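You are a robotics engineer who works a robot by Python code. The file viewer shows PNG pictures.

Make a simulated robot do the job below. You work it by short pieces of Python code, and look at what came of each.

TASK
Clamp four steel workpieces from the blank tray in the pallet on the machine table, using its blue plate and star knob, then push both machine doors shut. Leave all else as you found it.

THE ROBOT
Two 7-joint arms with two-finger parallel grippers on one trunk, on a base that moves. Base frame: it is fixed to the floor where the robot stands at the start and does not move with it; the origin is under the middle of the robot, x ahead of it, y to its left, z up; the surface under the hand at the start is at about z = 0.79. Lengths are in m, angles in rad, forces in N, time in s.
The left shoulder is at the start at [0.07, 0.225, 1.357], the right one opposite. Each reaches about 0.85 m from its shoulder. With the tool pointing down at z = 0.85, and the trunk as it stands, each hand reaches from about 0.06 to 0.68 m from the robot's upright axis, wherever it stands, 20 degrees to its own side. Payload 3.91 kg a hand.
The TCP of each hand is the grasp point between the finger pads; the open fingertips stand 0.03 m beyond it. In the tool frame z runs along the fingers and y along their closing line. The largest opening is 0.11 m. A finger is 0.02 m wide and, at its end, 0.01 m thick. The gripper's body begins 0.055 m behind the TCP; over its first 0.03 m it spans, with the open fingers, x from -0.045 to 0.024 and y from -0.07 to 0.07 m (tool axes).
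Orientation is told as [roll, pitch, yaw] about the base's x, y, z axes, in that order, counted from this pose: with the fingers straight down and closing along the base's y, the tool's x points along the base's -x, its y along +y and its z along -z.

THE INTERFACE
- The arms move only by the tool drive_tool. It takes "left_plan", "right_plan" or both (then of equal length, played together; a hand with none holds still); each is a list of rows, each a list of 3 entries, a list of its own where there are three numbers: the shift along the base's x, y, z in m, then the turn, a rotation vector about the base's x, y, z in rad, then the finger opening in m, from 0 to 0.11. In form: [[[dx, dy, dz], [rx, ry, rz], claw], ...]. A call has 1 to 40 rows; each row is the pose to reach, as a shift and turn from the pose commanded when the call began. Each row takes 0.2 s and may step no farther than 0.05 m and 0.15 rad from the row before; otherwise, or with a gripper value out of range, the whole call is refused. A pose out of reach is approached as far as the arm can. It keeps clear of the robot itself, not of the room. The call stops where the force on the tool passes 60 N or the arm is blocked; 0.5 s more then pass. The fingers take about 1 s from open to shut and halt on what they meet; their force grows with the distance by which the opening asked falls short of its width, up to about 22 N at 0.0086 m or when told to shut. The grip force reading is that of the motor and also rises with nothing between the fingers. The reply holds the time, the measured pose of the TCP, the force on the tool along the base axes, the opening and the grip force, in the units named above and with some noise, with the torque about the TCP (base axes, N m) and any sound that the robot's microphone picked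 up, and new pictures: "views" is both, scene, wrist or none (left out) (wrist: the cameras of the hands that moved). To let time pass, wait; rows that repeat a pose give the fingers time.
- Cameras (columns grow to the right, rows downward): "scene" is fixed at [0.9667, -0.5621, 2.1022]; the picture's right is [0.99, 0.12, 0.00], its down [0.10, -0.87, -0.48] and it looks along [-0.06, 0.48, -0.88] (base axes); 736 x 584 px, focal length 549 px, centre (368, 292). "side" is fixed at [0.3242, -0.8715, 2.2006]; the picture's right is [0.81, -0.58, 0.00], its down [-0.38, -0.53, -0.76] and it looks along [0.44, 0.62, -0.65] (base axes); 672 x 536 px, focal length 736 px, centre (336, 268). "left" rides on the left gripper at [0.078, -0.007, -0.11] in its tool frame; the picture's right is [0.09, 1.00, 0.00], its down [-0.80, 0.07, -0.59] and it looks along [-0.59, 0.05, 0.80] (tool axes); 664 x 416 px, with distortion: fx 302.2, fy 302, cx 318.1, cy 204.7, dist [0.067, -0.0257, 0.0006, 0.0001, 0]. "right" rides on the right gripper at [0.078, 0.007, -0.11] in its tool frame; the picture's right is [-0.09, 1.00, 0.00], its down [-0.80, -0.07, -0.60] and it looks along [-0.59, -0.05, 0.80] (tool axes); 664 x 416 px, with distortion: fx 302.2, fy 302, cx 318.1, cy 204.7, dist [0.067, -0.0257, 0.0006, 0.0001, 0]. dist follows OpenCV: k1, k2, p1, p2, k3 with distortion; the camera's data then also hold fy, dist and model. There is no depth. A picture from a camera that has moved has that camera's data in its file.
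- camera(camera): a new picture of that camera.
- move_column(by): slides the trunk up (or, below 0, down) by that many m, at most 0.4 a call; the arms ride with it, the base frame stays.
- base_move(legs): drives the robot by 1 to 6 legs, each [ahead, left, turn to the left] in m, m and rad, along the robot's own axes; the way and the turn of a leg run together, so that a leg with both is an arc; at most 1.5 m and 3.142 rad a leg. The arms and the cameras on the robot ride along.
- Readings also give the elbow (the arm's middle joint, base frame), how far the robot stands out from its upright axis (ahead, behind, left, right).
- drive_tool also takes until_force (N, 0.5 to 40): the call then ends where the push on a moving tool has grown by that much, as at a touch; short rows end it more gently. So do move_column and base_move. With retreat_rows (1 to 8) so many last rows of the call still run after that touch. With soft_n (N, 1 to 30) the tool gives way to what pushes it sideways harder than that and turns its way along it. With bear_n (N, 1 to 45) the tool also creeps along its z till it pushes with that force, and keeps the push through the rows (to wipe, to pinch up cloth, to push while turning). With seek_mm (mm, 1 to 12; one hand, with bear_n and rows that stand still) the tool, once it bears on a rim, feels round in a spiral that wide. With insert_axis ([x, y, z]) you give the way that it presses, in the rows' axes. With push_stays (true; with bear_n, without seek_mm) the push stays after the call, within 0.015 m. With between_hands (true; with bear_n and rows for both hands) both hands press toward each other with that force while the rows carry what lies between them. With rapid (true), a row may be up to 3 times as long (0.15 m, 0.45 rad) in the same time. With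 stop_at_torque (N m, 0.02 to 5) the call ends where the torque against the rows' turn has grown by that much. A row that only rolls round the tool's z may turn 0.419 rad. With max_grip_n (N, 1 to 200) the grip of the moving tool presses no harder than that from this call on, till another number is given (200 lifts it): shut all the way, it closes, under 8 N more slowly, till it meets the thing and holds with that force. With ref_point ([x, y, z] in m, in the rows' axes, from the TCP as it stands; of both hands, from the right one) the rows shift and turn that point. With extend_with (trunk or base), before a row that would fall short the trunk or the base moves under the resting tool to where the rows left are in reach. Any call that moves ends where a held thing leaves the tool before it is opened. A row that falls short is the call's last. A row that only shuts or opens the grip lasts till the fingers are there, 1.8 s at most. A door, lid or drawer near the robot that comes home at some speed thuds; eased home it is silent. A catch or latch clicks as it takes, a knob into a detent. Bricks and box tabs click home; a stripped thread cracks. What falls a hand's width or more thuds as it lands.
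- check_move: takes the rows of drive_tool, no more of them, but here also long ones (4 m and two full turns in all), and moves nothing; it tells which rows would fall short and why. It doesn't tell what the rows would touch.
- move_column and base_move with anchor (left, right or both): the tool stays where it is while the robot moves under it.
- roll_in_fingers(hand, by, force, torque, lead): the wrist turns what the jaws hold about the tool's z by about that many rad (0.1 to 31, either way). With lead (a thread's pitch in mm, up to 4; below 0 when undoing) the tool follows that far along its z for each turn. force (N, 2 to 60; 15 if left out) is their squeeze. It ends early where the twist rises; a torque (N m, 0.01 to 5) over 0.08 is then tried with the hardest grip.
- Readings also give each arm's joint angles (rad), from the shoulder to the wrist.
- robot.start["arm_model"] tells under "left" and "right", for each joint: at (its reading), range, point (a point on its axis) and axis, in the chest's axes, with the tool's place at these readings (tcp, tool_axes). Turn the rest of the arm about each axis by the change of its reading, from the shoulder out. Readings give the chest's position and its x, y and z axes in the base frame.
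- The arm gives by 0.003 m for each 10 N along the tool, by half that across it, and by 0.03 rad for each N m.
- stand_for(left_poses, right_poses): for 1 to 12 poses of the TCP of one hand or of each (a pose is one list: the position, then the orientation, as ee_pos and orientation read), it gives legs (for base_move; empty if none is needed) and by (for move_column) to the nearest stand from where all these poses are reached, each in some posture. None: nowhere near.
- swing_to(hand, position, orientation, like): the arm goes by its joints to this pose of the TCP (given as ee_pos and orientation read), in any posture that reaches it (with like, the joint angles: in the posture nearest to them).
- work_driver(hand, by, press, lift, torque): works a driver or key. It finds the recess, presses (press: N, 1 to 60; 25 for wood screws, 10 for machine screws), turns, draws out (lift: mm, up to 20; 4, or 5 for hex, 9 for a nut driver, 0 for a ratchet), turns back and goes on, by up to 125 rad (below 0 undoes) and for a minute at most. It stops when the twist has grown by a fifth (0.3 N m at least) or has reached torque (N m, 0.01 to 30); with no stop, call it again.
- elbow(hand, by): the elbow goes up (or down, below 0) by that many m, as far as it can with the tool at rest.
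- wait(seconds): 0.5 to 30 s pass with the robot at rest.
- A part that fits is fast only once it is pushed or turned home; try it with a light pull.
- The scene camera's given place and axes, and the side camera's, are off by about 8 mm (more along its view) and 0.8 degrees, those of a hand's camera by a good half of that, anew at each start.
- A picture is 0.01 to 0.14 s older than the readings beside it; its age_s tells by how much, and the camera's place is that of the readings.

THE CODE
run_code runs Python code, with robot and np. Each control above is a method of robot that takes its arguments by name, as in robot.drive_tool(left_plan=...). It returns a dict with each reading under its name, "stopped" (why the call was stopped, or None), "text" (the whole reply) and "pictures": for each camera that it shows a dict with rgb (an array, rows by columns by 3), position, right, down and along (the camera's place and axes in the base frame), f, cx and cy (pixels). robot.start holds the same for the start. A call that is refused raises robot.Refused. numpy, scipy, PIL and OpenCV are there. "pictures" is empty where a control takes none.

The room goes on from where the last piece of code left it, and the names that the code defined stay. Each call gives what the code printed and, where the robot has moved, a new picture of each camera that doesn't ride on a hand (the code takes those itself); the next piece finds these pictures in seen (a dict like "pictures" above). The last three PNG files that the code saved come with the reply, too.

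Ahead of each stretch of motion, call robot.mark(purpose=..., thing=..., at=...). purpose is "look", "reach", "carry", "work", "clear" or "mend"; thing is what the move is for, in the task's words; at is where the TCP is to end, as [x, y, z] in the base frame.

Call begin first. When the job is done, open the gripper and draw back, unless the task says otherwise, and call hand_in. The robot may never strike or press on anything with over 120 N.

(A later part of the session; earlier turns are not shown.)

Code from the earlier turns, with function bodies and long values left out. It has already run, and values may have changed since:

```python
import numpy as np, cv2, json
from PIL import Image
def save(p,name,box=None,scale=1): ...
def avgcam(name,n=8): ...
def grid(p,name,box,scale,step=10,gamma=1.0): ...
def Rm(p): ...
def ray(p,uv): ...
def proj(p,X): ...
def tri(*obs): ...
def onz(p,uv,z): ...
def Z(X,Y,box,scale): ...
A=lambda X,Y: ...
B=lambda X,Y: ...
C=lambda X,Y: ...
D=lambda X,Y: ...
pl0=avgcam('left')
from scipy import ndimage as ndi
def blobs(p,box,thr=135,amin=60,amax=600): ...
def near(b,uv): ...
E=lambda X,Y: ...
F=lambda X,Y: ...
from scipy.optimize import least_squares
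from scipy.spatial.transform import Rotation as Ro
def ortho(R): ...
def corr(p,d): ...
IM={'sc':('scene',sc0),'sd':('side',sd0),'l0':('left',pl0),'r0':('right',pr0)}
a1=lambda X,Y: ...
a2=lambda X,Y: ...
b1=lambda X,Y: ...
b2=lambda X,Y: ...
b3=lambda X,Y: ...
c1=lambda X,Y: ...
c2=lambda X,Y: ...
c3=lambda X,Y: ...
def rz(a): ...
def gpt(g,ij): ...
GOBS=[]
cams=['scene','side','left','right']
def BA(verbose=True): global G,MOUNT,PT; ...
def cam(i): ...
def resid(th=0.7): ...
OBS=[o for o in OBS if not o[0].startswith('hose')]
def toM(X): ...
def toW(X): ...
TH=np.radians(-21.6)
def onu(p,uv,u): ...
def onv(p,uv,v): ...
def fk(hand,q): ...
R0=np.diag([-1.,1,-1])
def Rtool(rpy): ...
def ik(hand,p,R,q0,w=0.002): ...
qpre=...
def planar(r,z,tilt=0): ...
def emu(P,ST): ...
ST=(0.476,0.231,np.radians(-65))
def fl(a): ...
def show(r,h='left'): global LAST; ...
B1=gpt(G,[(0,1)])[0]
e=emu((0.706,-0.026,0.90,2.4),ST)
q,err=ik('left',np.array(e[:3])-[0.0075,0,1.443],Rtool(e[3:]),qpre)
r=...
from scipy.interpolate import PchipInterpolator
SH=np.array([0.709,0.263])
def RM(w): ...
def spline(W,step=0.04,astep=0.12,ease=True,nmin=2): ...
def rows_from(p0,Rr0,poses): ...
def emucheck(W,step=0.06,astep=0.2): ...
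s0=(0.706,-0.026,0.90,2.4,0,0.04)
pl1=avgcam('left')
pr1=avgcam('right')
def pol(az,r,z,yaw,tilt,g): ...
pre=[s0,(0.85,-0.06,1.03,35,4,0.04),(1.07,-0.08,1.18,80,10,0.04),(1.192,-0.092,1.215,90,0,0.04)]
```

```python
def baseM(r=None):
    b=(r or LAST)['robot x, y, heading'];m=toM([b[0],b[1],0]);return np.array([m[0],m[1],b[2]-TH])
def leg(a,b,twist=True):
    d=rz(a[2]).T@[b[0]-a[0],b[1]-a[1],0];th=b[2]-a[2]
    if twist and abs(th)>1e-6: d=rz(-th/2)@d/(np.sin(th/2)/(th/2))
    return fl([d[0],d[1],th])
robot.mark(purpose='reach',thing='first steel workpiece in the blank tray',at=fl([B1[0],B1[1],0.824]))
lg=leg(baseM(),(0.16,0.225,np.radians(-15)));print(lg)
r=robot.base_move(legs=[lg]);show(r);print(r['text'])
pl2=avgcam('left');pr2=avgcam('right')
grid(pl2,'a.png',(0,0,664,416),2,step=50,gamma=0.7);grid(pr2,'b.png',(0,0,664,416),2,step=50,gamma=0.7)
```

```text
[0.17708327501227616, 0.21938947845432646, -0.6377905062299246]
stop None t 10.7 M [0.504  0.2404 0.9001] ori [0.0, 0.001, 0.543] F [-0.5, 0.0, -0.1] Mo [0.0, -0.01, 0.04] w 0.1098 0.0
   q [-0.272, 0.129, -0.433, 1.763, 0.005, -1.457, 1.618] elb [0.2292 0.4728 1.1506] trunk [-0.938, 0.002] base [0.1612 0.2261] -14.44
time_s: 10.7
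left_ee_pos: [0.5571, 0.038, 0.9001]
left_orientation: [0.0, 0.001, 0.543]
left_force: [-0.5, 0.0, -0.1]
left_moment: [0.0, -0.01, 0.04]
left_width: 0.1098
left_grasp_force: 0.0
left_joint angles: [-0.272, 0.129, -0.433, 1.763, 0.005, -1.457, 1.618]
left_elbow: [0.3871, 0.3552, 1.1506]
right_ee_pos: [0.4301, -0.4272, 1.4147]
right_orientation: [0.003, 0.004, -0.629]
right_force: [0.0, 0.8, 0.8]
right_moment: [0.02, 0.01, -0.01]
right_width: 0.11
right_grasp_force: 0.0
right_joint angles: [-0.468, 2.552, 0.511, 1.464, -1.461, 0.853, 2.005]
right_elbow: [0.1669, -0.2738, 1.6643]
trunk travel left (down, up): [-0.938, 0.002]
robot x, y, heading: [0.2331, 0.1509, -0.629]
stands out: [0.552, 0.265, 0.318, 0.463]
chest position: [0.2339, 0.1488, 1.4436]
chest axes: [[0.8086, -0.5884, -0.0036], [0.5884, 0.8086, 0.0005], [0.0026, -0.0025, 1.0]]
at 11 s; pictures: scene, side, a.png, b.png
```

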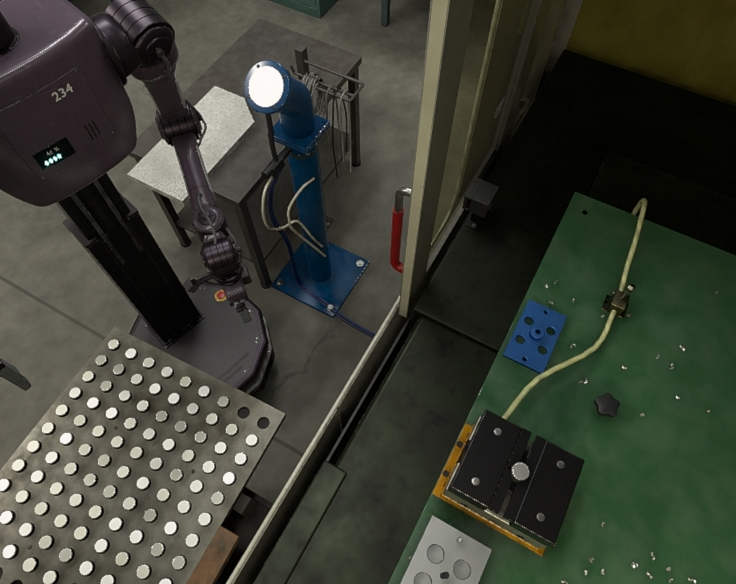

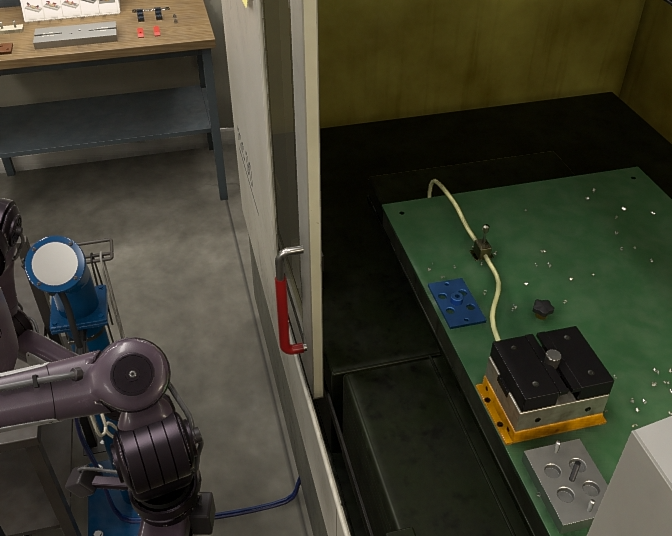

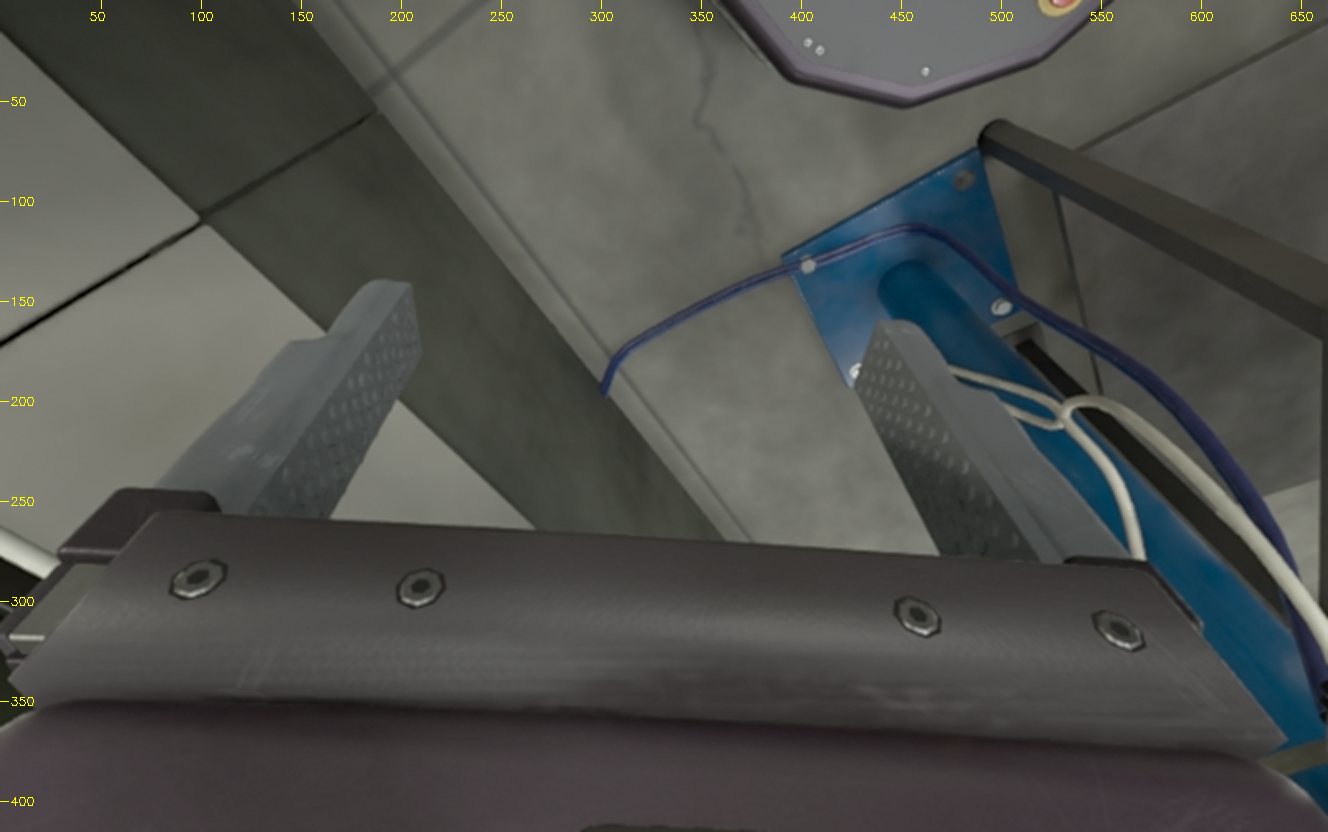

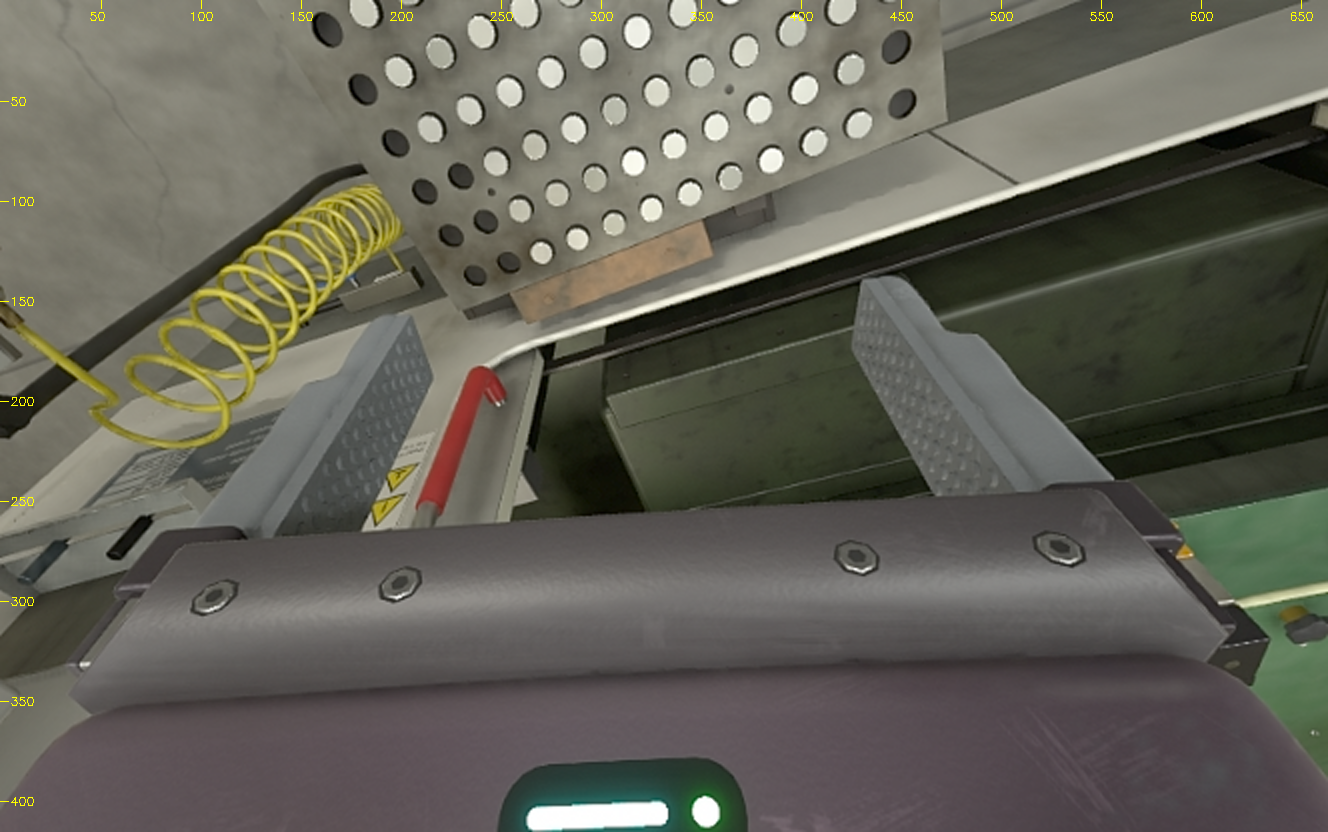

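```python
lg=leg(baseM(),ST);print(lg)
r=robot.base_move(legs=[lg]);show(r);print(r['text'])
pl3=avgcam('left');pr3=avgcam('right');sc3=avgcam('scene')
grid(pl3,'a.png',(0,0,664,416),2,step=50,gamma=0.8);grid(pr3,'b.png',(0,0,664,416),2,step=50,gamma=0.7)
```

```text
[0.24696591763601988, 0.21174154149612634, -0.8824551322270895]
stop None t 13.6 M [ 0.699  -0.0278  0.9009] ori [0.0, 0.001, -0.342] F [-0.6, -0.4, 0.5] Mo [-0.02, -0.02, 0.01] w 0.1098 0.1
   q [-0.274, 0.129, -0.433, 1.763, 0.005, -1.457, 1.62] elb [0.7054 0.3287 1.1494] trunk [-0.938, 0.002] base [0.4731 0.2288] -65.43
time_s: 13.6
left_ee_pos: [0.6397, -0.2832, 0.9009]
left_orientation: [0.0, 0.001, -0.342]
left_force: [-0.6, -0.4, 0.5]
left_moment: [-0.02, -0.02, 0.01]
left_width: 0.1098
left_grasp_force: 0.1
left_joint angles: [-0.274, 0.129, -0.433, 1.763, 0.005, -1.457, 1.62]
left_elbow: [0.7769, 0.0459, 1.1494]
right_ee_pos: [0.1999, -0.4782, 1.4149]
right_orientation: [0.002, 0.002, -1.516]
right_force: [0.0, 0.1, -0.3]
right_moment: [0.02, -0.03, 0.0]
right_width: 0.11
right_grasp_force: 0.0
right_joint angles: [-0.468, 2.55, 0.511, 1.464, -1.461, 0.853, 2.005]
right_elbow: [0.1509, -0.1822, 1.666]
trunk travel left (down, up): [-0.938, 0.002]
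robot x, y, heading: [0.5241, 0.0386, -1.519]
stands out: [0.549, 0.265, 0.317, 0.465]
chest position: [0.5194, 0.0363, 1.4432]
chest axes: [[0.0553, -0.9985, -0.002], [0.9985, 0.0553, 0.0016], [-0.0015, -0.0021, 1.0]]
at 14 s; pictures: scene, side, a.png, b.png
```

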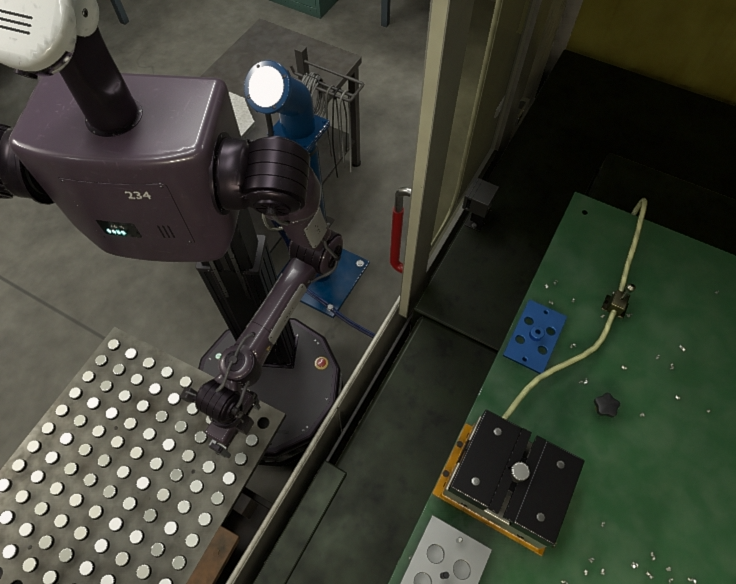

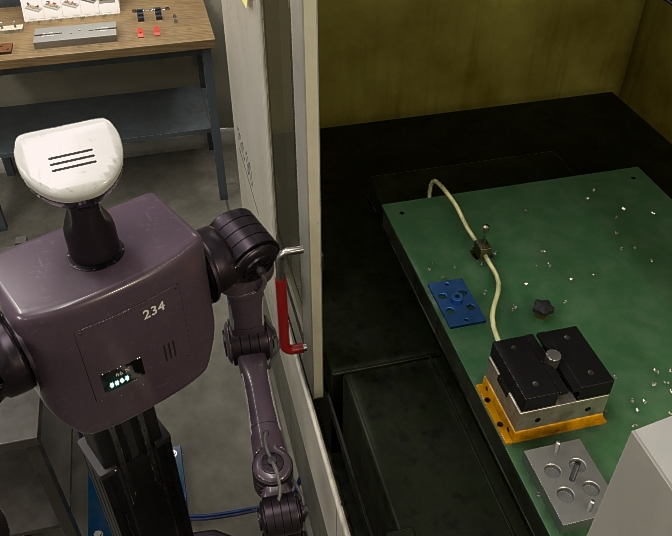

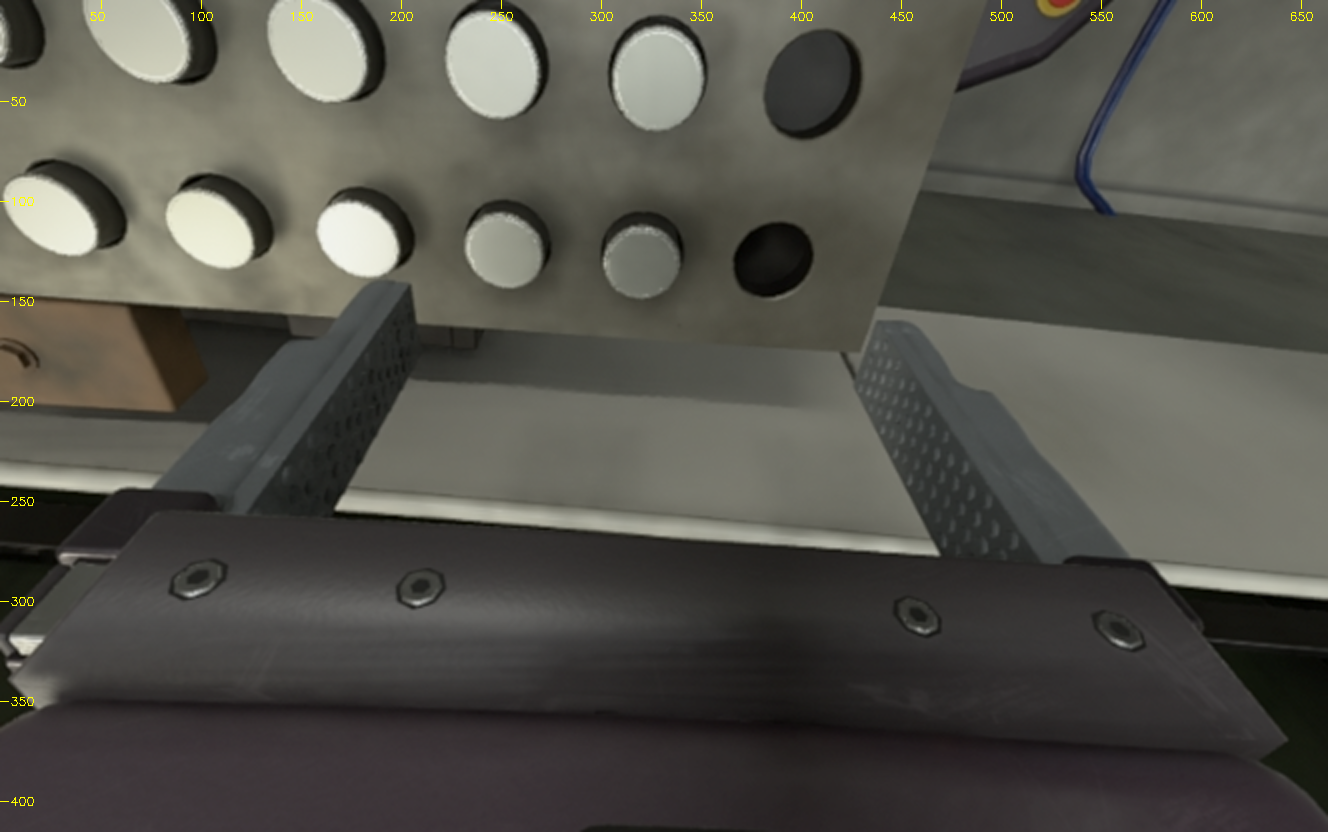

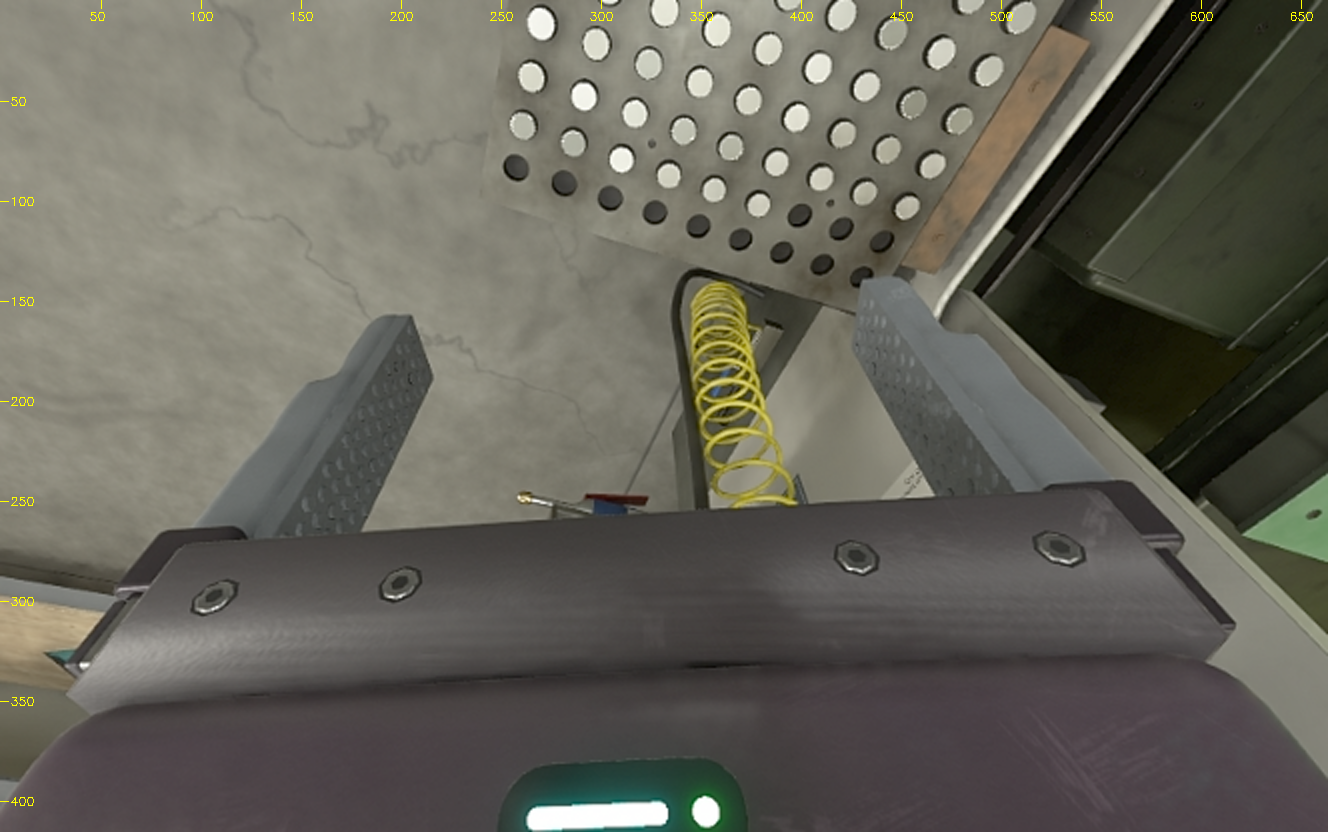

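```python
ps=[robot.camera(camera='left')['pictures']['left'] for i in range(4)]
for p in ps: print(p['position'],p['along'],p['right'])
print(repr(ps[0]['position'].tolist()))
def circfit(p,C0,rad,sign=-1,w=0.003,angs=None,chan=None,fixr=False,its=3,ret=False):
    g=p['rgbf'].mean(2) if chan is None else chan
    C=np.array(C0,float);angs=np.radians(np.arange(0,360,5) if angs is None else np.array(angs))
    for it in range(its):
        E_=[];Wt=[]
        for a in angs:
            d=toW([np.cos(a),np.sin(a),0]);t=np.linspace(rad-w,rad+w,61)
            uv=proj(p,C+t[:,None]*d)
            if uv.min()<1 or uv[:,0].max()>g.shape[1]-2 or uv[:,1].max()>g.shape[0]-2: continue
            v=ndi.map_coordinates(g,[uv[:,1],uv[:,0]],order=3,prefilter=False)
            dv=np.gradient(ndi.gaussian_filter1d(v,1.5));dv=np.abs(dv) if sign==0 else sign*dv
            k=np.argmax(dv)
            if 1<k<59: E_.append(C+t[k]*d)
        E_=np.array(E_)
        s=least_squares(lambda x:np.linalg.norm(E_[:,:2]-x[:2],axis=1)-(rad if fixr else x[2]),[C[0],C[1],rad],loss='cauchy',f_scale=0.0002,x_scale=0.001)
        C[:2]=s.x[:2]
        if not fixr: rad=s.x[2]
        w=max(w*0.6,0.0012)
    out=(C,rad,float(np.median(np.abs(s.fun))),len(E_))
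    return out+(E_,) if ret else out
IM.update({'l1':('left',pl1),'l2':('left',pl2),'l3':('left',pl3),'r1':('right',pr1),'r2':('right',pr2),'r3':('right',pr3)})
def addgrid(nm,b):
    p=cam(nm);P=np.array([onz(p,x[:2],G[2]) for x in b]);ij=(-(P-G[:3])@rz(G[3]))[:,:2]/G[4:6]
    ok=np.abs(ij-ij.round()).max(1)<0.25;print(nm,ok.sum(),len(ok),(ij-ij.round())[ok].mean(0)*G[4:6])
    GOBS.append((nm,ij.round()[ok],b[ok,:2]))
addgrid('r1',blobs(pr1,(100,0,430,115),thr=140));addgrid('r2',blobs(pr2,(170,0,470,140),thr=140));addgrid('r3',blobs(pr3,(250,0,525,120),thr=150))
p=cam('l3');ijs=[];uvs=[]
for ij,uv in [((0,1),(321,130)),((0,2),(252,124)),((0,3),(179,118)),((0,4),(105,113)),((0,5),(26,106)),((1,1),(329,39)),((1,2),(247,32))]:
    C,rad,er,n=circfit(p,onz(p,uv,G[2]),0.013);print(ij,toM(C),toM(C-gpt(G,[ij])[0]),rad,er,n)
    ijs.append(ij);uvs.append(proj(p,C)[0])
for k,uv in(('th1',(386,130)),('th2',(406,42))):
    C,rad,er,n=circfit(p,onz(p,uv,PT[k][2]),0.0145,sign=1);print(k,toM(C),toM(C-PT[k]),rad,er,n);OBS.append((k,'l3',proj(p,C)[0]))
GOBS.append(('l3',np.array(ijs[1:]),np.array(uvs[1:])))
a=grid(pl3,'t.png',(140,80,500,220),4)
b=np.hstack([grid(pl1,'t.png',(245,140,365,230),6),grid(pl2,'t.png',(380,70,500,160),6)])
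Image.fromarray(np.vstack([a,b])).save('a.png');import os;os.remove('t.png')
```

```text
[ 0.5654 -0.2649  1.0091] [ 0.5772 -0.1496 -0.8028] [ 0.2504  0.9682 -0.0004]
[ 0.5654 -0.2649  1.0091] [ 0.5772 -0.1496 -0.8028] [ 0.2504  0.9682 -0.0004]
[ 0.5654 -0.2649  1.0091] [ 0.5772 -0.1496 -0.8028] [ 0.2504  0.9682 -0.0004]
[ 0.5654 -0.2649  1.0091] [ 0.5772 -0.1496 -0.8028] [ 0.2504  0.9682 -0.0004]
[0.5654, -0.2649, 1.0091]
r1 25 25 [-0.0005 -0.0007]
r2 34 34 [-0.0016 -0.001 ]
r3 24 24 [-0.0025  0.0012]
(0, 1) [ 0.7091 -0.027   0.8047] [ 0.0033 -0.0006  0.    ] 0.013395717445451821 7.650991872487026e-05 72
(0, 2) [ 0.7108 -0.0748  0.8047] [ 0.0031 -0.0003  0.    ] 0.013308025470734753 0.00012221350094900746 72
(0, 3) [ 0.7133 -0.1239  0.8047] [ 0.0036 -0.001   0.    ] 0.01301551881509409 8.409781020597175e-05 72
(0, 4) [ 0.7163 -0.1716  0.8047] [ 0.0046 -0.0005  0.    ] 0.013022539348593976 8.171525541122385e-05 72
(0, 5) [ 0.7182 -0.2208  0.8047] [ 0.0045 -0.0015  0.    ] 0.012941051004288643 8.029789045930526e-05 63
(1, 1) [ 0.6528 -0.0292  0.8047] [ 0.0033 -0.0005  0.    ] 0.013232139406043541 4.559384034909242e-05 72
(1, 2) [ 0.6554 -0.0772  0.8047] [ 0.0039 -0.0003  0.    ] 0.01320701562924804 8.00061132595108e-05 72
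th1 [0.7079 0.0223 0.792 ] [ 0.0042 -0.0001  0.    ] 0.014708794079424527 7.060503161464195e-05 72
th2 [0.6509 0.0197 0.7925] [ 0.0036 -0.0004  0.    ] 0.015041541494484556 8.49360742978247e-05 72
at 14 s; pictures: a.png
```

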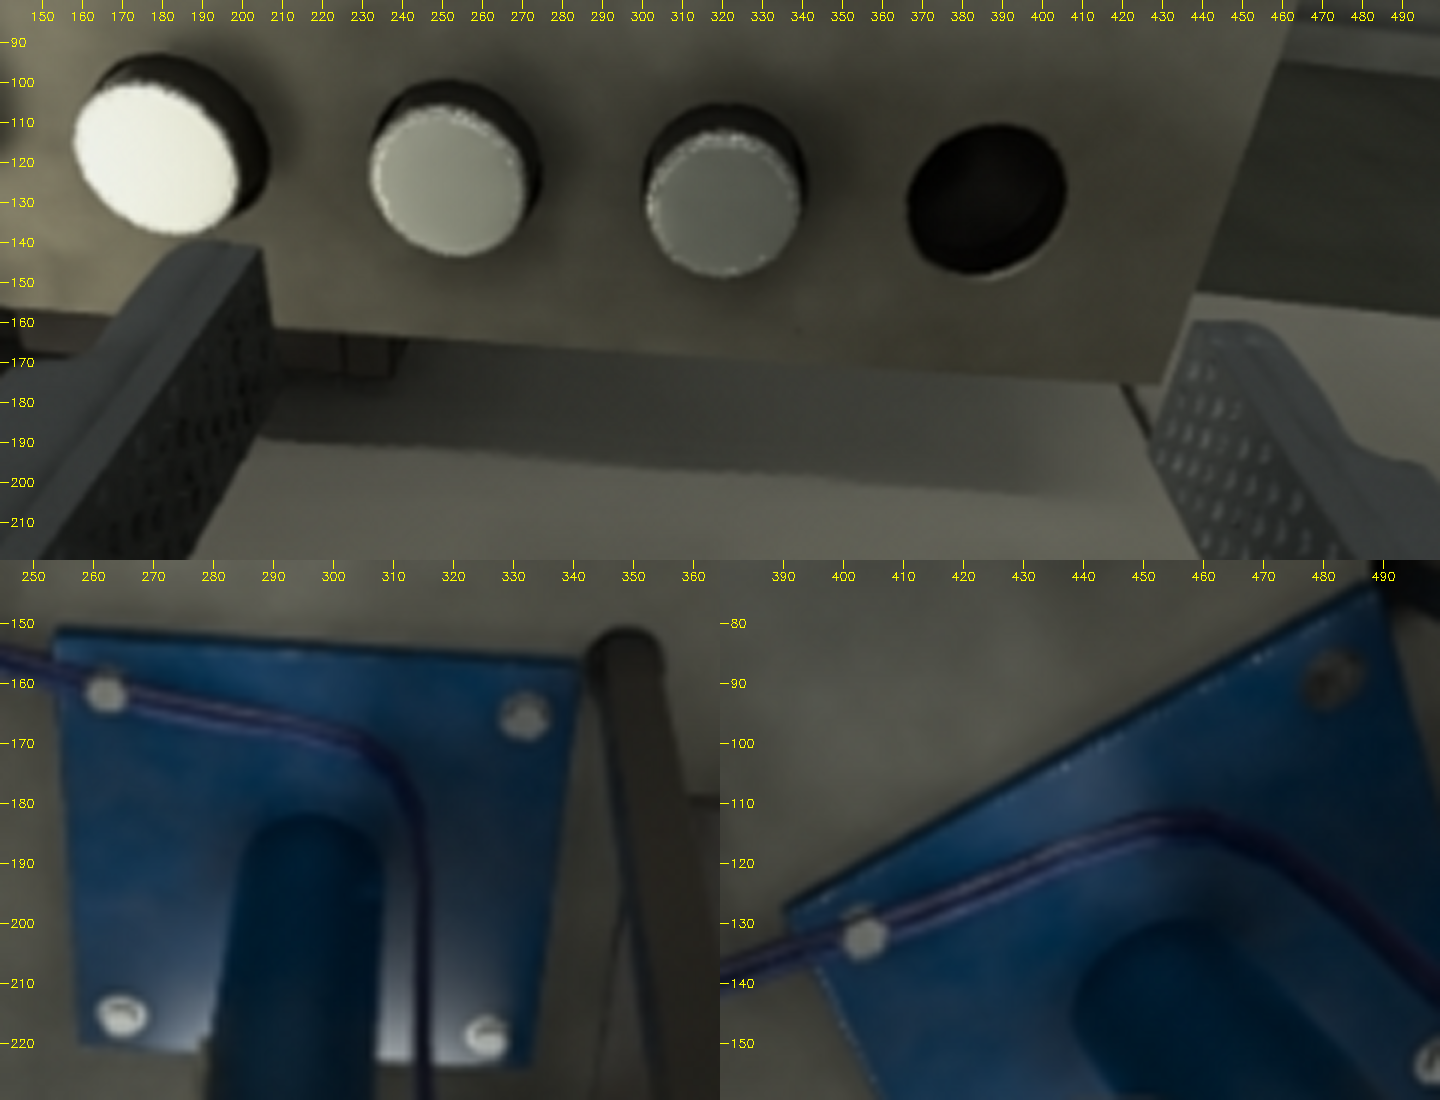

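```python
def camintool(p,r,h='left'):
    Rt=Rtool(r[h+'_orientation']);return Rt.T@(np.array(p['position'])-r[h+'_ee_pos']),Rt.T@ortho(Rm(p))
t1,R1=camintool(pl3,LAST);t0,R0_=camintool(pl0,robot.start);print(t1,t0);print(R1,R0_)
tC=(t1+t0)/2;RC=ortho(R1+R0_)
TOOLCAM={k:v for k,v in pl3.items()};TOOLCAM['position']=tC;TOOLCAM['right'],TOOLCAM['down'],TOOLCAM['along']=RC.T
tips=np.array([[.01,-.0549,.03],[-.01,-.0549,.03],[.01,.0549,.03],[-.01,.0549,.03]])
print(proj(TOOLCAM,tips))
def grid2(p,box,scale,step=10,gamma=1.0,pts=None):
    im=grid(p,'/tmp/t.jpg',box,scale,step,gamma)
    if pts is not None:
        for u,v in pts: cv2.circle(im,(int(round((u-box[0]+0.5)*scale)),int(round((v-box[1]+0.5)*scale))),1,(255,0,0),-1)
    return im
def out(im,n='a.png'): Image.fromarray(im).save(n)
out(np.vstack([np.hstack([grid2(p,(165,130,235,200),10,gamma=0.7,pts=proj(TOOLCAM,tips)),grid2(p,(410,145,480,215),10,gamma=0.7,pts=proj(TOOLCAM,tips))]) for p in (pl1,pl0)]))
```

```text
[ 0.0762 -0.0077 -0.1081] [ 0.0762 -0.0069 -0.1101]
[[ 0.0888 -0.799  -0.5947]
 [ 0.9961  0.0715  0.0526]
 [ 0.0005 -0.5971  0.8022]] [[ 0.0867 -0.8009 -0.5925]
 [ 0.9962  0.0691  0.0524]
 [-0.001  -0.5948  0.8038]]
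[[208.5288 136.3284]
 [213.5843 171.9198]
 [429.0551 154.1982]
 [417.6224 187.2128]]
at 14 s; pictures: a.png
```

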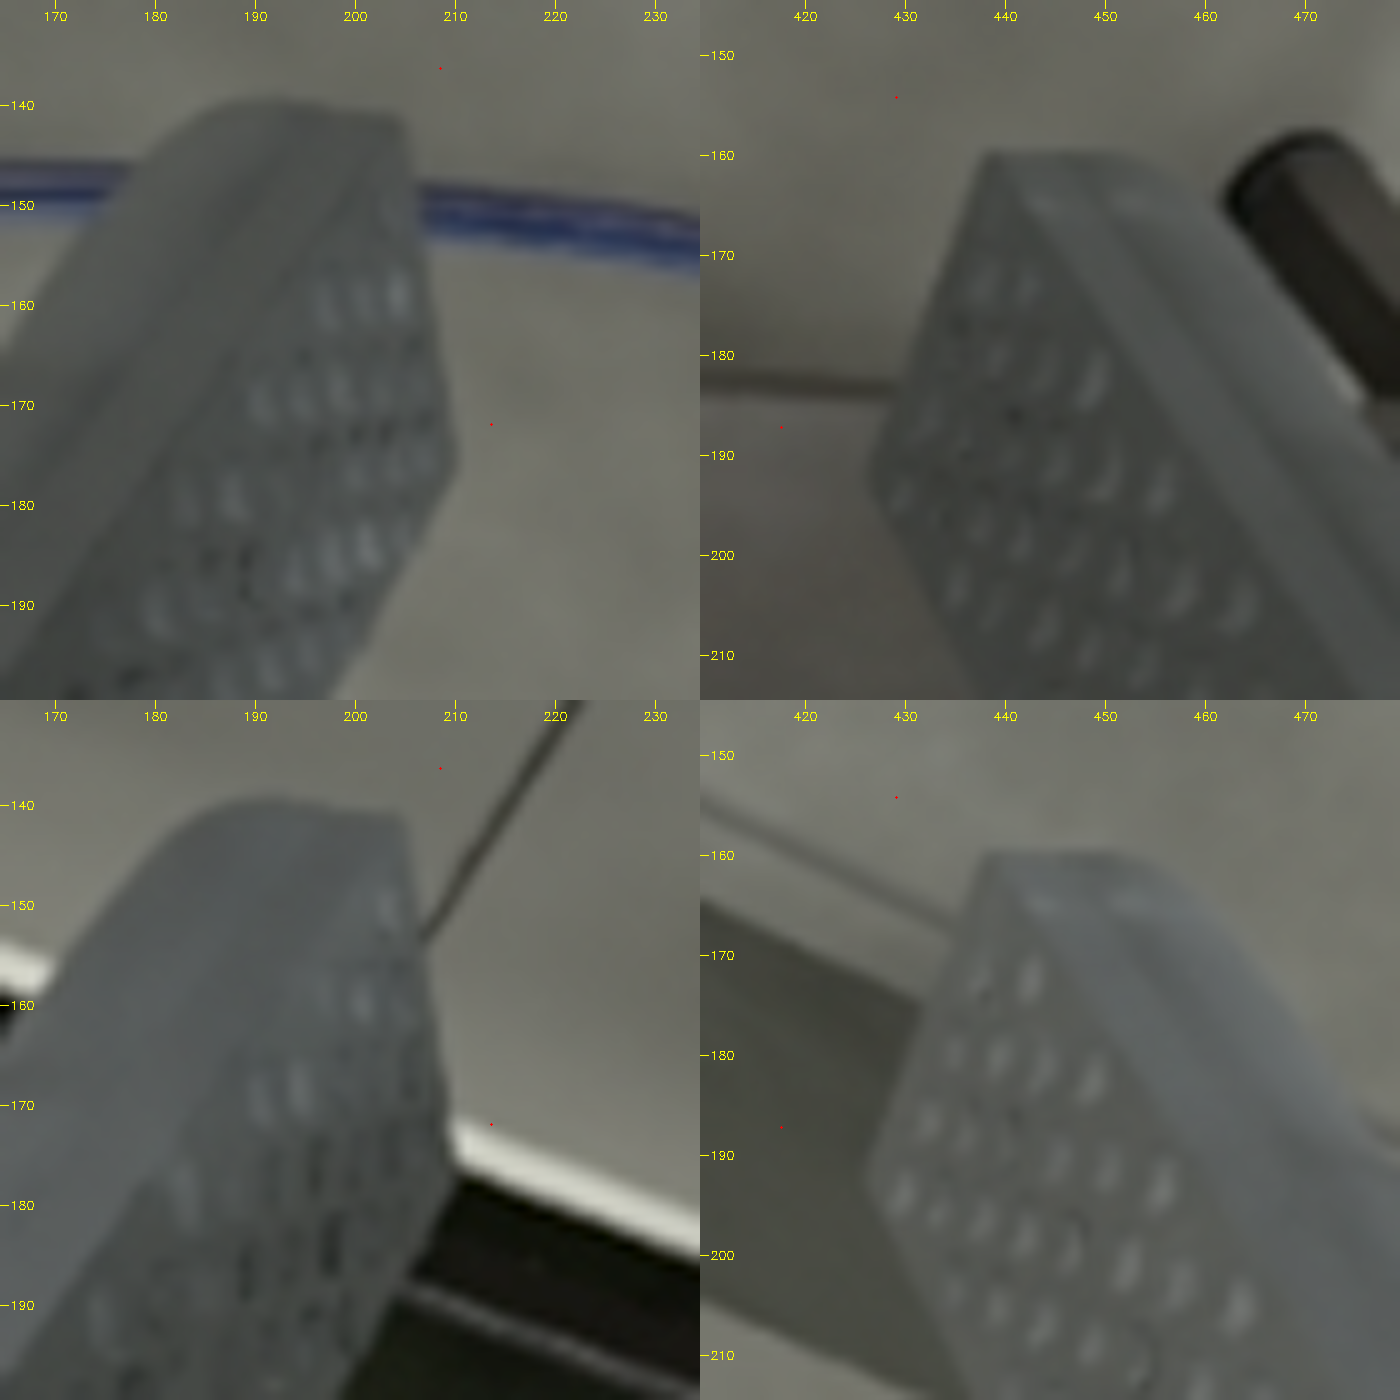

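```python
RD={'l0':([0.523,0.0825,1.3289],[0.001,0.001,0.0]),'l1':([0.3298,0.0997,0.8999],[0.001,-0.002,1.175]),'l2':([0.5571,0.038,0.9001],[0,0.001,0.543]),'l3':([0.6397,-0.2832,0.9009],[0,0.001,-0.342]),
'r0':([0.5007,-0.3495,1.3301],[0.001,0.002,0]),'r1':([0.5012,-0.3502,1.4158],[0.001,0.002,0]),'r2':([0.4301,-0.4272,1.4147],[0.003,0.004,-0.629]),'r3':([0.1999,-0.4782,1.4149],[0.002,0.002,-1.516])}
acc={'l':[],'r':[]}
for k,(P,o) in RD.items():
    p=IM[k][1];Rt=Rtool(o);t=Rt.T@(np.array(p['position'])-P);Rr=Rt.T@ortho(Rm(p));acc[k[0]].append((t,Rr));print(k,t,Ro.from_matrix(Rr).as_rotvec())
r=robot.camera(camera='left');print(r.keys())
TC={}
for h,k in(('left','l'),('right','r')):
    q=dict(IM[k+'0'][1]);q['position']=np.mean([a[0] for a in acc[k]],0);q['right'],q['down'],q['along']=ortho(sum(a[1] for a in acc[k])).T;TC[h]=q;print(q['position'])
out(np.hstack([grid2(pr3,(165,145,235,215),10,gamma=0.7,pts=proj(TC['right'],tips)),grid2(pr2,(410,130,480,200),10,gamma=0.7,pts=proj(TC['right'],tips))]))
```

```text
l0 [ 0.0762 -0.0069 -0.1101] [-0.515  -0.4706  1.4299]
l1 [ 0.0781 -0.0079 -0.1094] [-0.5121 -0.47    1.4304]
l2 [ 0.0763 -0.0083 -0.1099] [-0.5132 -0.4696  1.4267]
l3 [ 0.0762 -0.0077 -0.1081] [-0.5165 -0.4731  1.4269]
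r0 [ 0.0795  0.0067 -0.1108] [-0.4826 -0.5273  1.5963]
r1 [ 0.0787  0.0063 -0.1101] [-0.4836 -0.5241  1.5962]
r2 [ 0.0785  0.0078 -0.1111] [-0.4814 -0.5278  1.5954]
r3 [ 0.0777  0.0053 -0.1117] [-0.4819 -0.5274  1.5974]
dict_keys(['stopped', 'text', 'taken', 'pictures'])
[ 0.0767 -0.0077 -0.1094]
[ 0.0786  0.0065 -0.1109]
at 14 s; pictures: a.png
```

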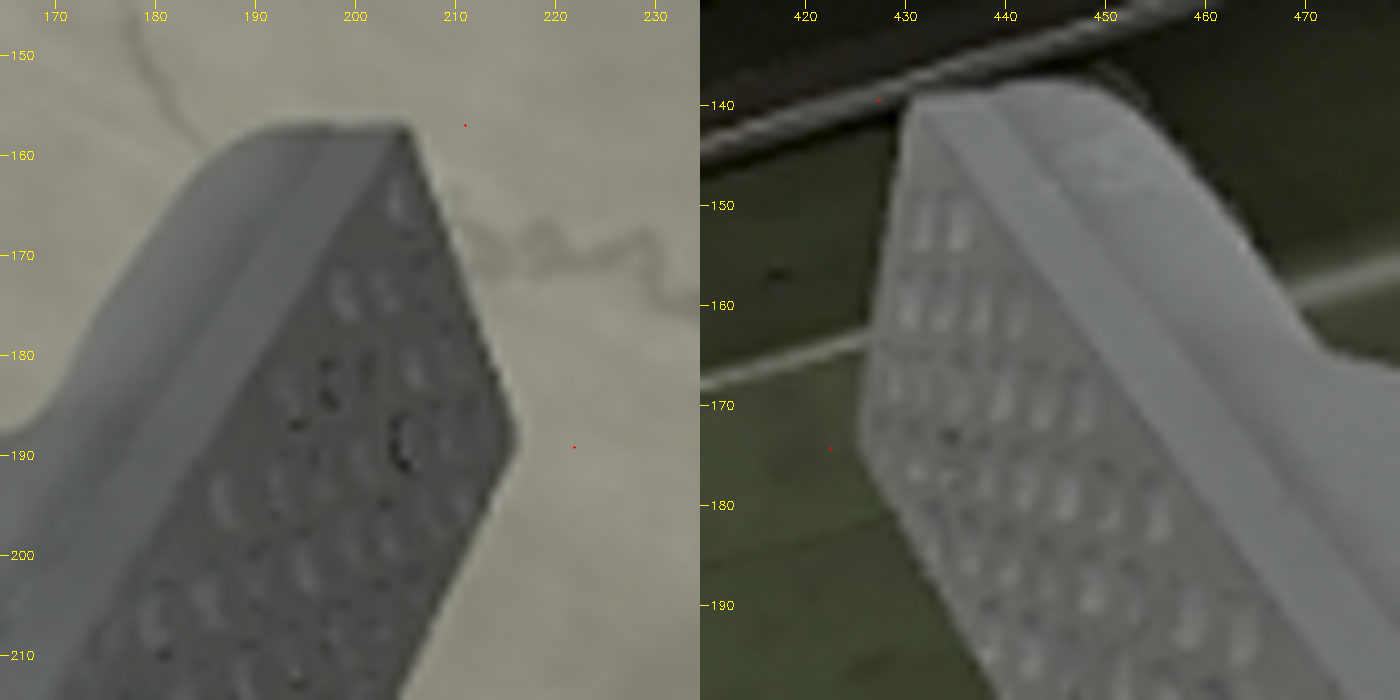

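```python
FING={'left':np.array([(205.0,141.3),(210.4,176.8),(437.7,159.6),(426.0,192.5)]),'right':np.array([(205.3,157.2),(216.6,189.0),(430.5,139.0),(425.1,174.0)])}
def fuse(p,P,o,h='left'):
    Rt=Rtool(o);q=dict(p);q['position']=0.5*(np.array(p['position'])+np.array(P)+Rt@TC[h]['position'])
    q['right'],q['down'],q['along']=ortho(ortho(Rm(p))+Rt@Rm(TC[h])).T;return q
for k,(P,o) in RD.items(): IM[k]=(IM[k][0],fuse(IM[k][1],P,o,IM[k][0]))
d1=lambda X,Y:Z(X,Y-560,(245,140),6); d2=lambda X,Y:Z(X-720,Y-560,(380,70),6)
OBS+=[('bolt1','l1',d1(107,695)),('bolt2','l1',d1(121,1019)),('bolt3','l1',d1(524,721)),('bc1','l1',d1(54,636)),('bc2','l1',d1(80,1046)),('bolt1','l2',d2(864,938)),('bc1','l2',d2(782,911))]
RAD=[]  # (image, uv centre, point name or 'G', measured radius at plane z, z used, radius key)
GROUPS=[['pl1','pl2','pl3','plh1','plh2','plH1','plH3','plH4'],['pal_c1','pal_c2','pk1','pk2','pk3'],['bolt1','bolt2','bolt3'],['bc1','bc2'],['th1','th2']]
EXTRA=[]
NOISE={}
def cam(i): return corr(IM[i][1],MOUNT[IM[i][0]]+NOISE.get(i,np.zeros(6)))
def BA(verbose=True):
    global MOUNT,PT,G,NOISE,FG,COV
    names=sorted({o[0] for o in OBS})
    X0=[PT[n] if n in PT else tri(*[(cam(i),uv) for k,i,uv in OBS if k==n])[0] for n in names]
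    hi=[i for i in IM if IM[i][0] in('left','right')];nh=6*len(hi)
    x0=np.r_[np.ravel([MOUNT[c] for c in cams]),G,[.01,.056,.03],np.ravel([NOISE.get(i,np.zeros(6)) for i in hi]),np.ravel(X0)]
    byim={i:([names.index(k) for k,j,uv in OBS if j==i],np.array([uv for k,j,uv in OBS if j==i])) for i in IM}
    def res(x):
        M=dict(zip(cams,x[:24].reshape(4,6)));g=x[24:30];fg=x[30:33];N=dict(zip(hi,x[33:33+nh].reshape(-1,6)));X=x[33+nh:].reshape(-1,3);r=[]
        P={i:corr(p,M[c]+N.get(i,0)) for i,(c,p) in IM.items()}
        for i,(ix,uv) in byim.items():
            if len(ix): r.append(((proj(P[i],X[ix])-uv)/0.35).ravel())
        for nm,ij,uv in GOBS:
            Y=gpt(g,ij);sg=np.hypot(0.3,0.0005*P[nm]['f']/np.linalg.norm(Y-P[nm]['position'],axis=1))
            r.append(((proj(P[nm],Y)-uv)/sg[:,None]).ravel())
        for c in cams:
            k=1 if c in('scene','side') else 0.55
            r.append(M[c]/(k*np.array([.005,.005,.008,.008,.008,.008])))
        for i in hi: r.append(N[i]/np.array([.0005]*3+[.0012]*3))
        tp=np.array([[1,-1,1],[-1,-1,1],[1,1,1],[-1,1,1]])*fg
        for h in FING: r.append(((proj(corr(TC[h],M[h]),tp)-FING[h])/0.5).ravel())
        r.append((fg-[.01,.056,.03])/[.0007,.0015,.001])
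        for grp in GROUPS:
            z=X[[names.index(n) for n in grp],2]; r.append((z-z.mean())/0.0005)
        D_=dict(zip(names,X))
        for f in EXTRA: r.append(np.ravel(f(D_)))
        return np.concatenate(r)
    s=least_squares(res,x0,loss='soft_l1',f_scale=2,x_scale=0.01,max_nfev=25)
    x=s.x;MOUNT=dict(zip(cams,x[:24].reshape(4,6)));G=x[24:30];FG=x[30:33];NOISE=dict(zip(hi,x[33:33+nh].reshape(-1,6)));PT=dict(zip(names,x[33+nh:].reshape(-1,3)))
    sd_=np.sqrt(np.diag(np.linalg.pinv(s.jac.T@s.jac)))
    if verbose:
        print('rms',np.sqrt(np.mean(s.fun**2)),np.abs(s.fun).max());[print(c,MOUNT[c],sd_[6*k:6*k+6]) for k,c in enumerate(cams)];print('G',G,np.degrees(G[3]),sd_[24:30]);print('FG',FG)
BA();resid()
for i in NOISE: print(i,NOISE[i])
print(PT['th1'],toM(PT['studtop']),toM(PT['pk1']))
p=cam('l3')
for ij,uv in [((0,1),(321,130)),((0,2),(252,124)),((0,3),(179,118)),((0,4),(105,113)),((1,1),(329,39)),((1,2),(247,32))]:
    C,rad,er,n=circfit(p,onz(p,uv,G[2]),0.013);print(ij,toM(C),toM(C-gpt(G,[ij])[0]),rad,er,n)
```

```text
rms 0.505779409812769 2.4579748353541655
scene [-0.0043 -0.0004 -0.0051 -0.0028 -0.0043 -0.0091] [0.002  0.0018 0.002  0.001  0.0014 0.0015]
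side [ 0.0004 -0.0039 -0.0063 -0.0046  0.0034 -0.0007] [0.0031 0.0027 0.003  0.0015 0.0019 0.0018]
left [-0.0005 -0.0031  0.0044 -0.0038 -0.0031  0.0024] [0.0003 0.0006 0.0017 0.0015 0.0016 0.0012]
right [-0.0011 -0.0011  0.0019 -0.007   0.0108  0.0006] [0.0003 0.0006 0.0017 0.0013 0.0014 0.0012]
G [ 0.665  -0.2403  0.8014 -0.3348  0.0565  0.0485] -19.18132119464772 [0.0008 0.0005 0.002  0.0015 0.0001 0.0001]
FG [0.0098 0.0563 0.0297]
sc [0.1846 0.1507] 0.7944406288849315
r0 [0.229  0.2521] 0.7710983298550218
l0 [0.2371 0.2705] 0.38039558761498427
r1 [0.1568 0.1775] 0.339845106349685
r2 [0.1512 0.1705] 0.412100106187161
r3 [0.1182 0.1515] 0.454299742949015
l3 [0.54   0.7081] 1.0315801328473952
l0 [-0.0001  0.0002 -0.0002 -0.0006 -0.0011 -0.0001]
r0 [ 0.0001  0.      0.0006 -0.0006 -0.0002  0.0004]
l1 [-0.     -0.     -0.      0.0002  0.     -0.0003]
l2 [ 0.0001  0.0001 -0.     -0.0004  0.0007  0.0002]
l3 [-0.0002 -0.0005 -0.0001  0.0006 -0.0002  0.0007]
r1 [ 0.0001 -0.0001 -0.0001  0.0004  0.      0.0006]
r2 [ 0.      0.0001  0.0001 -0.0004  0.0002 -0.0003]
r3 [ 0.      0.0001 -0.0001 -0.      0.0009 -0.0007]
[ 0.6653 -0.2399  0.7895] [ 1.1965 -0.0915  1.1535] [ 1.1735 -0.067   1.103 ]
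(0, 1) [ 0.7084 -0.0272  0.8014] [-0.0004 -0.0002  0.    ] 0.013405720622103363 7.497957255029816e-05 72
(0, 2) [ 0.7101 -0.0751  0.8014] [-0.0008  0.0003  0.    ] 0.013313528527773844 0.00012751955736067973 72
(0, 3) [ 0.7126 -0.1242  0.8014] [-0.0003 -0.0004  0.    ] 0.013019936722438633 8.349176904544602e-05 72
(0, 4) [ 0.7155 -0.1719  0.8014] [0.0006 0.0003 0.    ] 0.013028975898486537 8.14732085592908e-05 72
(1, 1) [ 0.6521 -0.0294  0.8014] [-0.0003 -0.0001  0.    ] 0.013234342649780387 6.001112847351178e-05 72
(1, 2) [ 0.6547 -0.0774  0.8014] [0.0002 0.0003 0.    ] 0.013207016314753977 7.99345619006634e-05 72
at 14 s; pictures: none, as the robot has not moved
```

```python
ch=np.array(LAST['chest position']);b=baseM();SH=(toM(ch)+rz(b[2])@[0.0642,0.2265,0])[:2];print('SH',SH)
CUR=np.r_[toM([0.6400,-0.2832,0.9003]),np.degrees(-0.3425-TH),0,0.11]
LOG=[]
def posew(w): return toW(w[:3]),rz(TH)@RM(w),w[5]
def mkrows(P): 
    p0,Rr0,_=posew(CUR);return rows_from(p0,Rr0,[posew(w) for w in P])
def run(P,check=True,**kw):
    global CUR
    P=[np.array(w,float) for w in P];rows=mkrows(P)
    if check:
        t=robot.check_move(left_plan=rows)['text']
        if 'every row' not in t: raise RuntimeError(t)
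    r=robot.drive_tool(left_plan=rows,**kw);show(r)
    extra=[l for l in r['text'].split('\n') if not l.startswith(('left_','right_','time_s','trunk t','robot x','stands out','chest'))]
    if extra: print('   >>',extra)
    if r['stopped'] or 'bear_n' in kw or 'soft_n' in kw:
        CUR=P[-1].copy();CUR[:3]=toM(r['left_ee_pos'])
    else:
        CUR=P[-1].copy();d=toM(r['left_ee_pos'])-CUR[:3];LOG.append(d);print('   rows',len(rows),'dev mm',d*1e3,'ang',Ro.from_matrix(rz(TH).T@Rtool(r['left_orientation'])@RM(CUR).T).as_rotvec())
    return r
def path(*W,**kw): return list(spline([CUR]+list(W),**kw))
def snap(nm,n=6):
    p=avgcam('left',n);RD[nm]=(LAST['left_ee_pos'],LAST['left_orientation']);IM[nm]=('left',fuse(p,*RD[nm]));return cam(nm)
YT=np.degrees(G[3]-TH)
r=run(path((0.7086,-0.0272,0.848,YT,0,0.04),step=0.018))
p=snap('l4')
for ij in [(0,1),(0,2),(1,1),(1,2),(1,3)]:
    C,rad,er,n=circfit(p,gpt(G,[ij])[0],0.013);print(ij,toM(C),toM(C-gpt(G,[ij])[0]),rad,er,n)
out(grid2(p,(0,0,664,416),2,50,0.8))
```

```text
SH [0.7023 0.2607]
stop None t 14.9 M [ 0.709  -0.0282  0.8476] ori [0.004, 0.002, -0.336] F [-0.1, 0.0, 0.2] Mo [-0.02, 0.01, 0.01] w 0.0402 0.0
   q [-0.241, 0.103, -0.405, 1.581, 0.003, -1.319, 1.593] elb [0.7046 0.3163 1.148 ] trunk [-0.938, 0.002] base [0.4733 0.2288] -65.43
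   >> ["left joints allow a turn about the tool's z of: [6.283, -1.571]"]
   rows 5 dev mm [ 0.3644 -0.9926 -0.4   ] ang [ 0.0039  0.0022 -0.0012]
(0, 1) [ 0.7083 -0.0272  0.8014] [-0.0006 -0.0002  0.    ] 0.01337139927747572 0.00011705209661181347 72
(0, 2) [ 0.7101 -0.0751  0.8014] [-0.0008  0.0003  0.    ] 0.013217924569777549 0.00015987474676046592 72
(1, 1) [ 0.6521 -0.0294  0.8014] [-0.0003 -0.0001  0.    ] 0.013232673161378581 8.495394574816427e-05 58
(1, 2) [ 0.6548 -0.0774  0.8014] [0.0003 0.0004 0.    ] 0.013133370631257727 0.00011165899354245463 50
(1, 3) [ 0.657  -0.1261  0.8014] [0.0005 0.0001 0.    ] 0.012989755242672506 7.10143689194049e-05 42
at 15 s; pictures: scene, side, a.png
```

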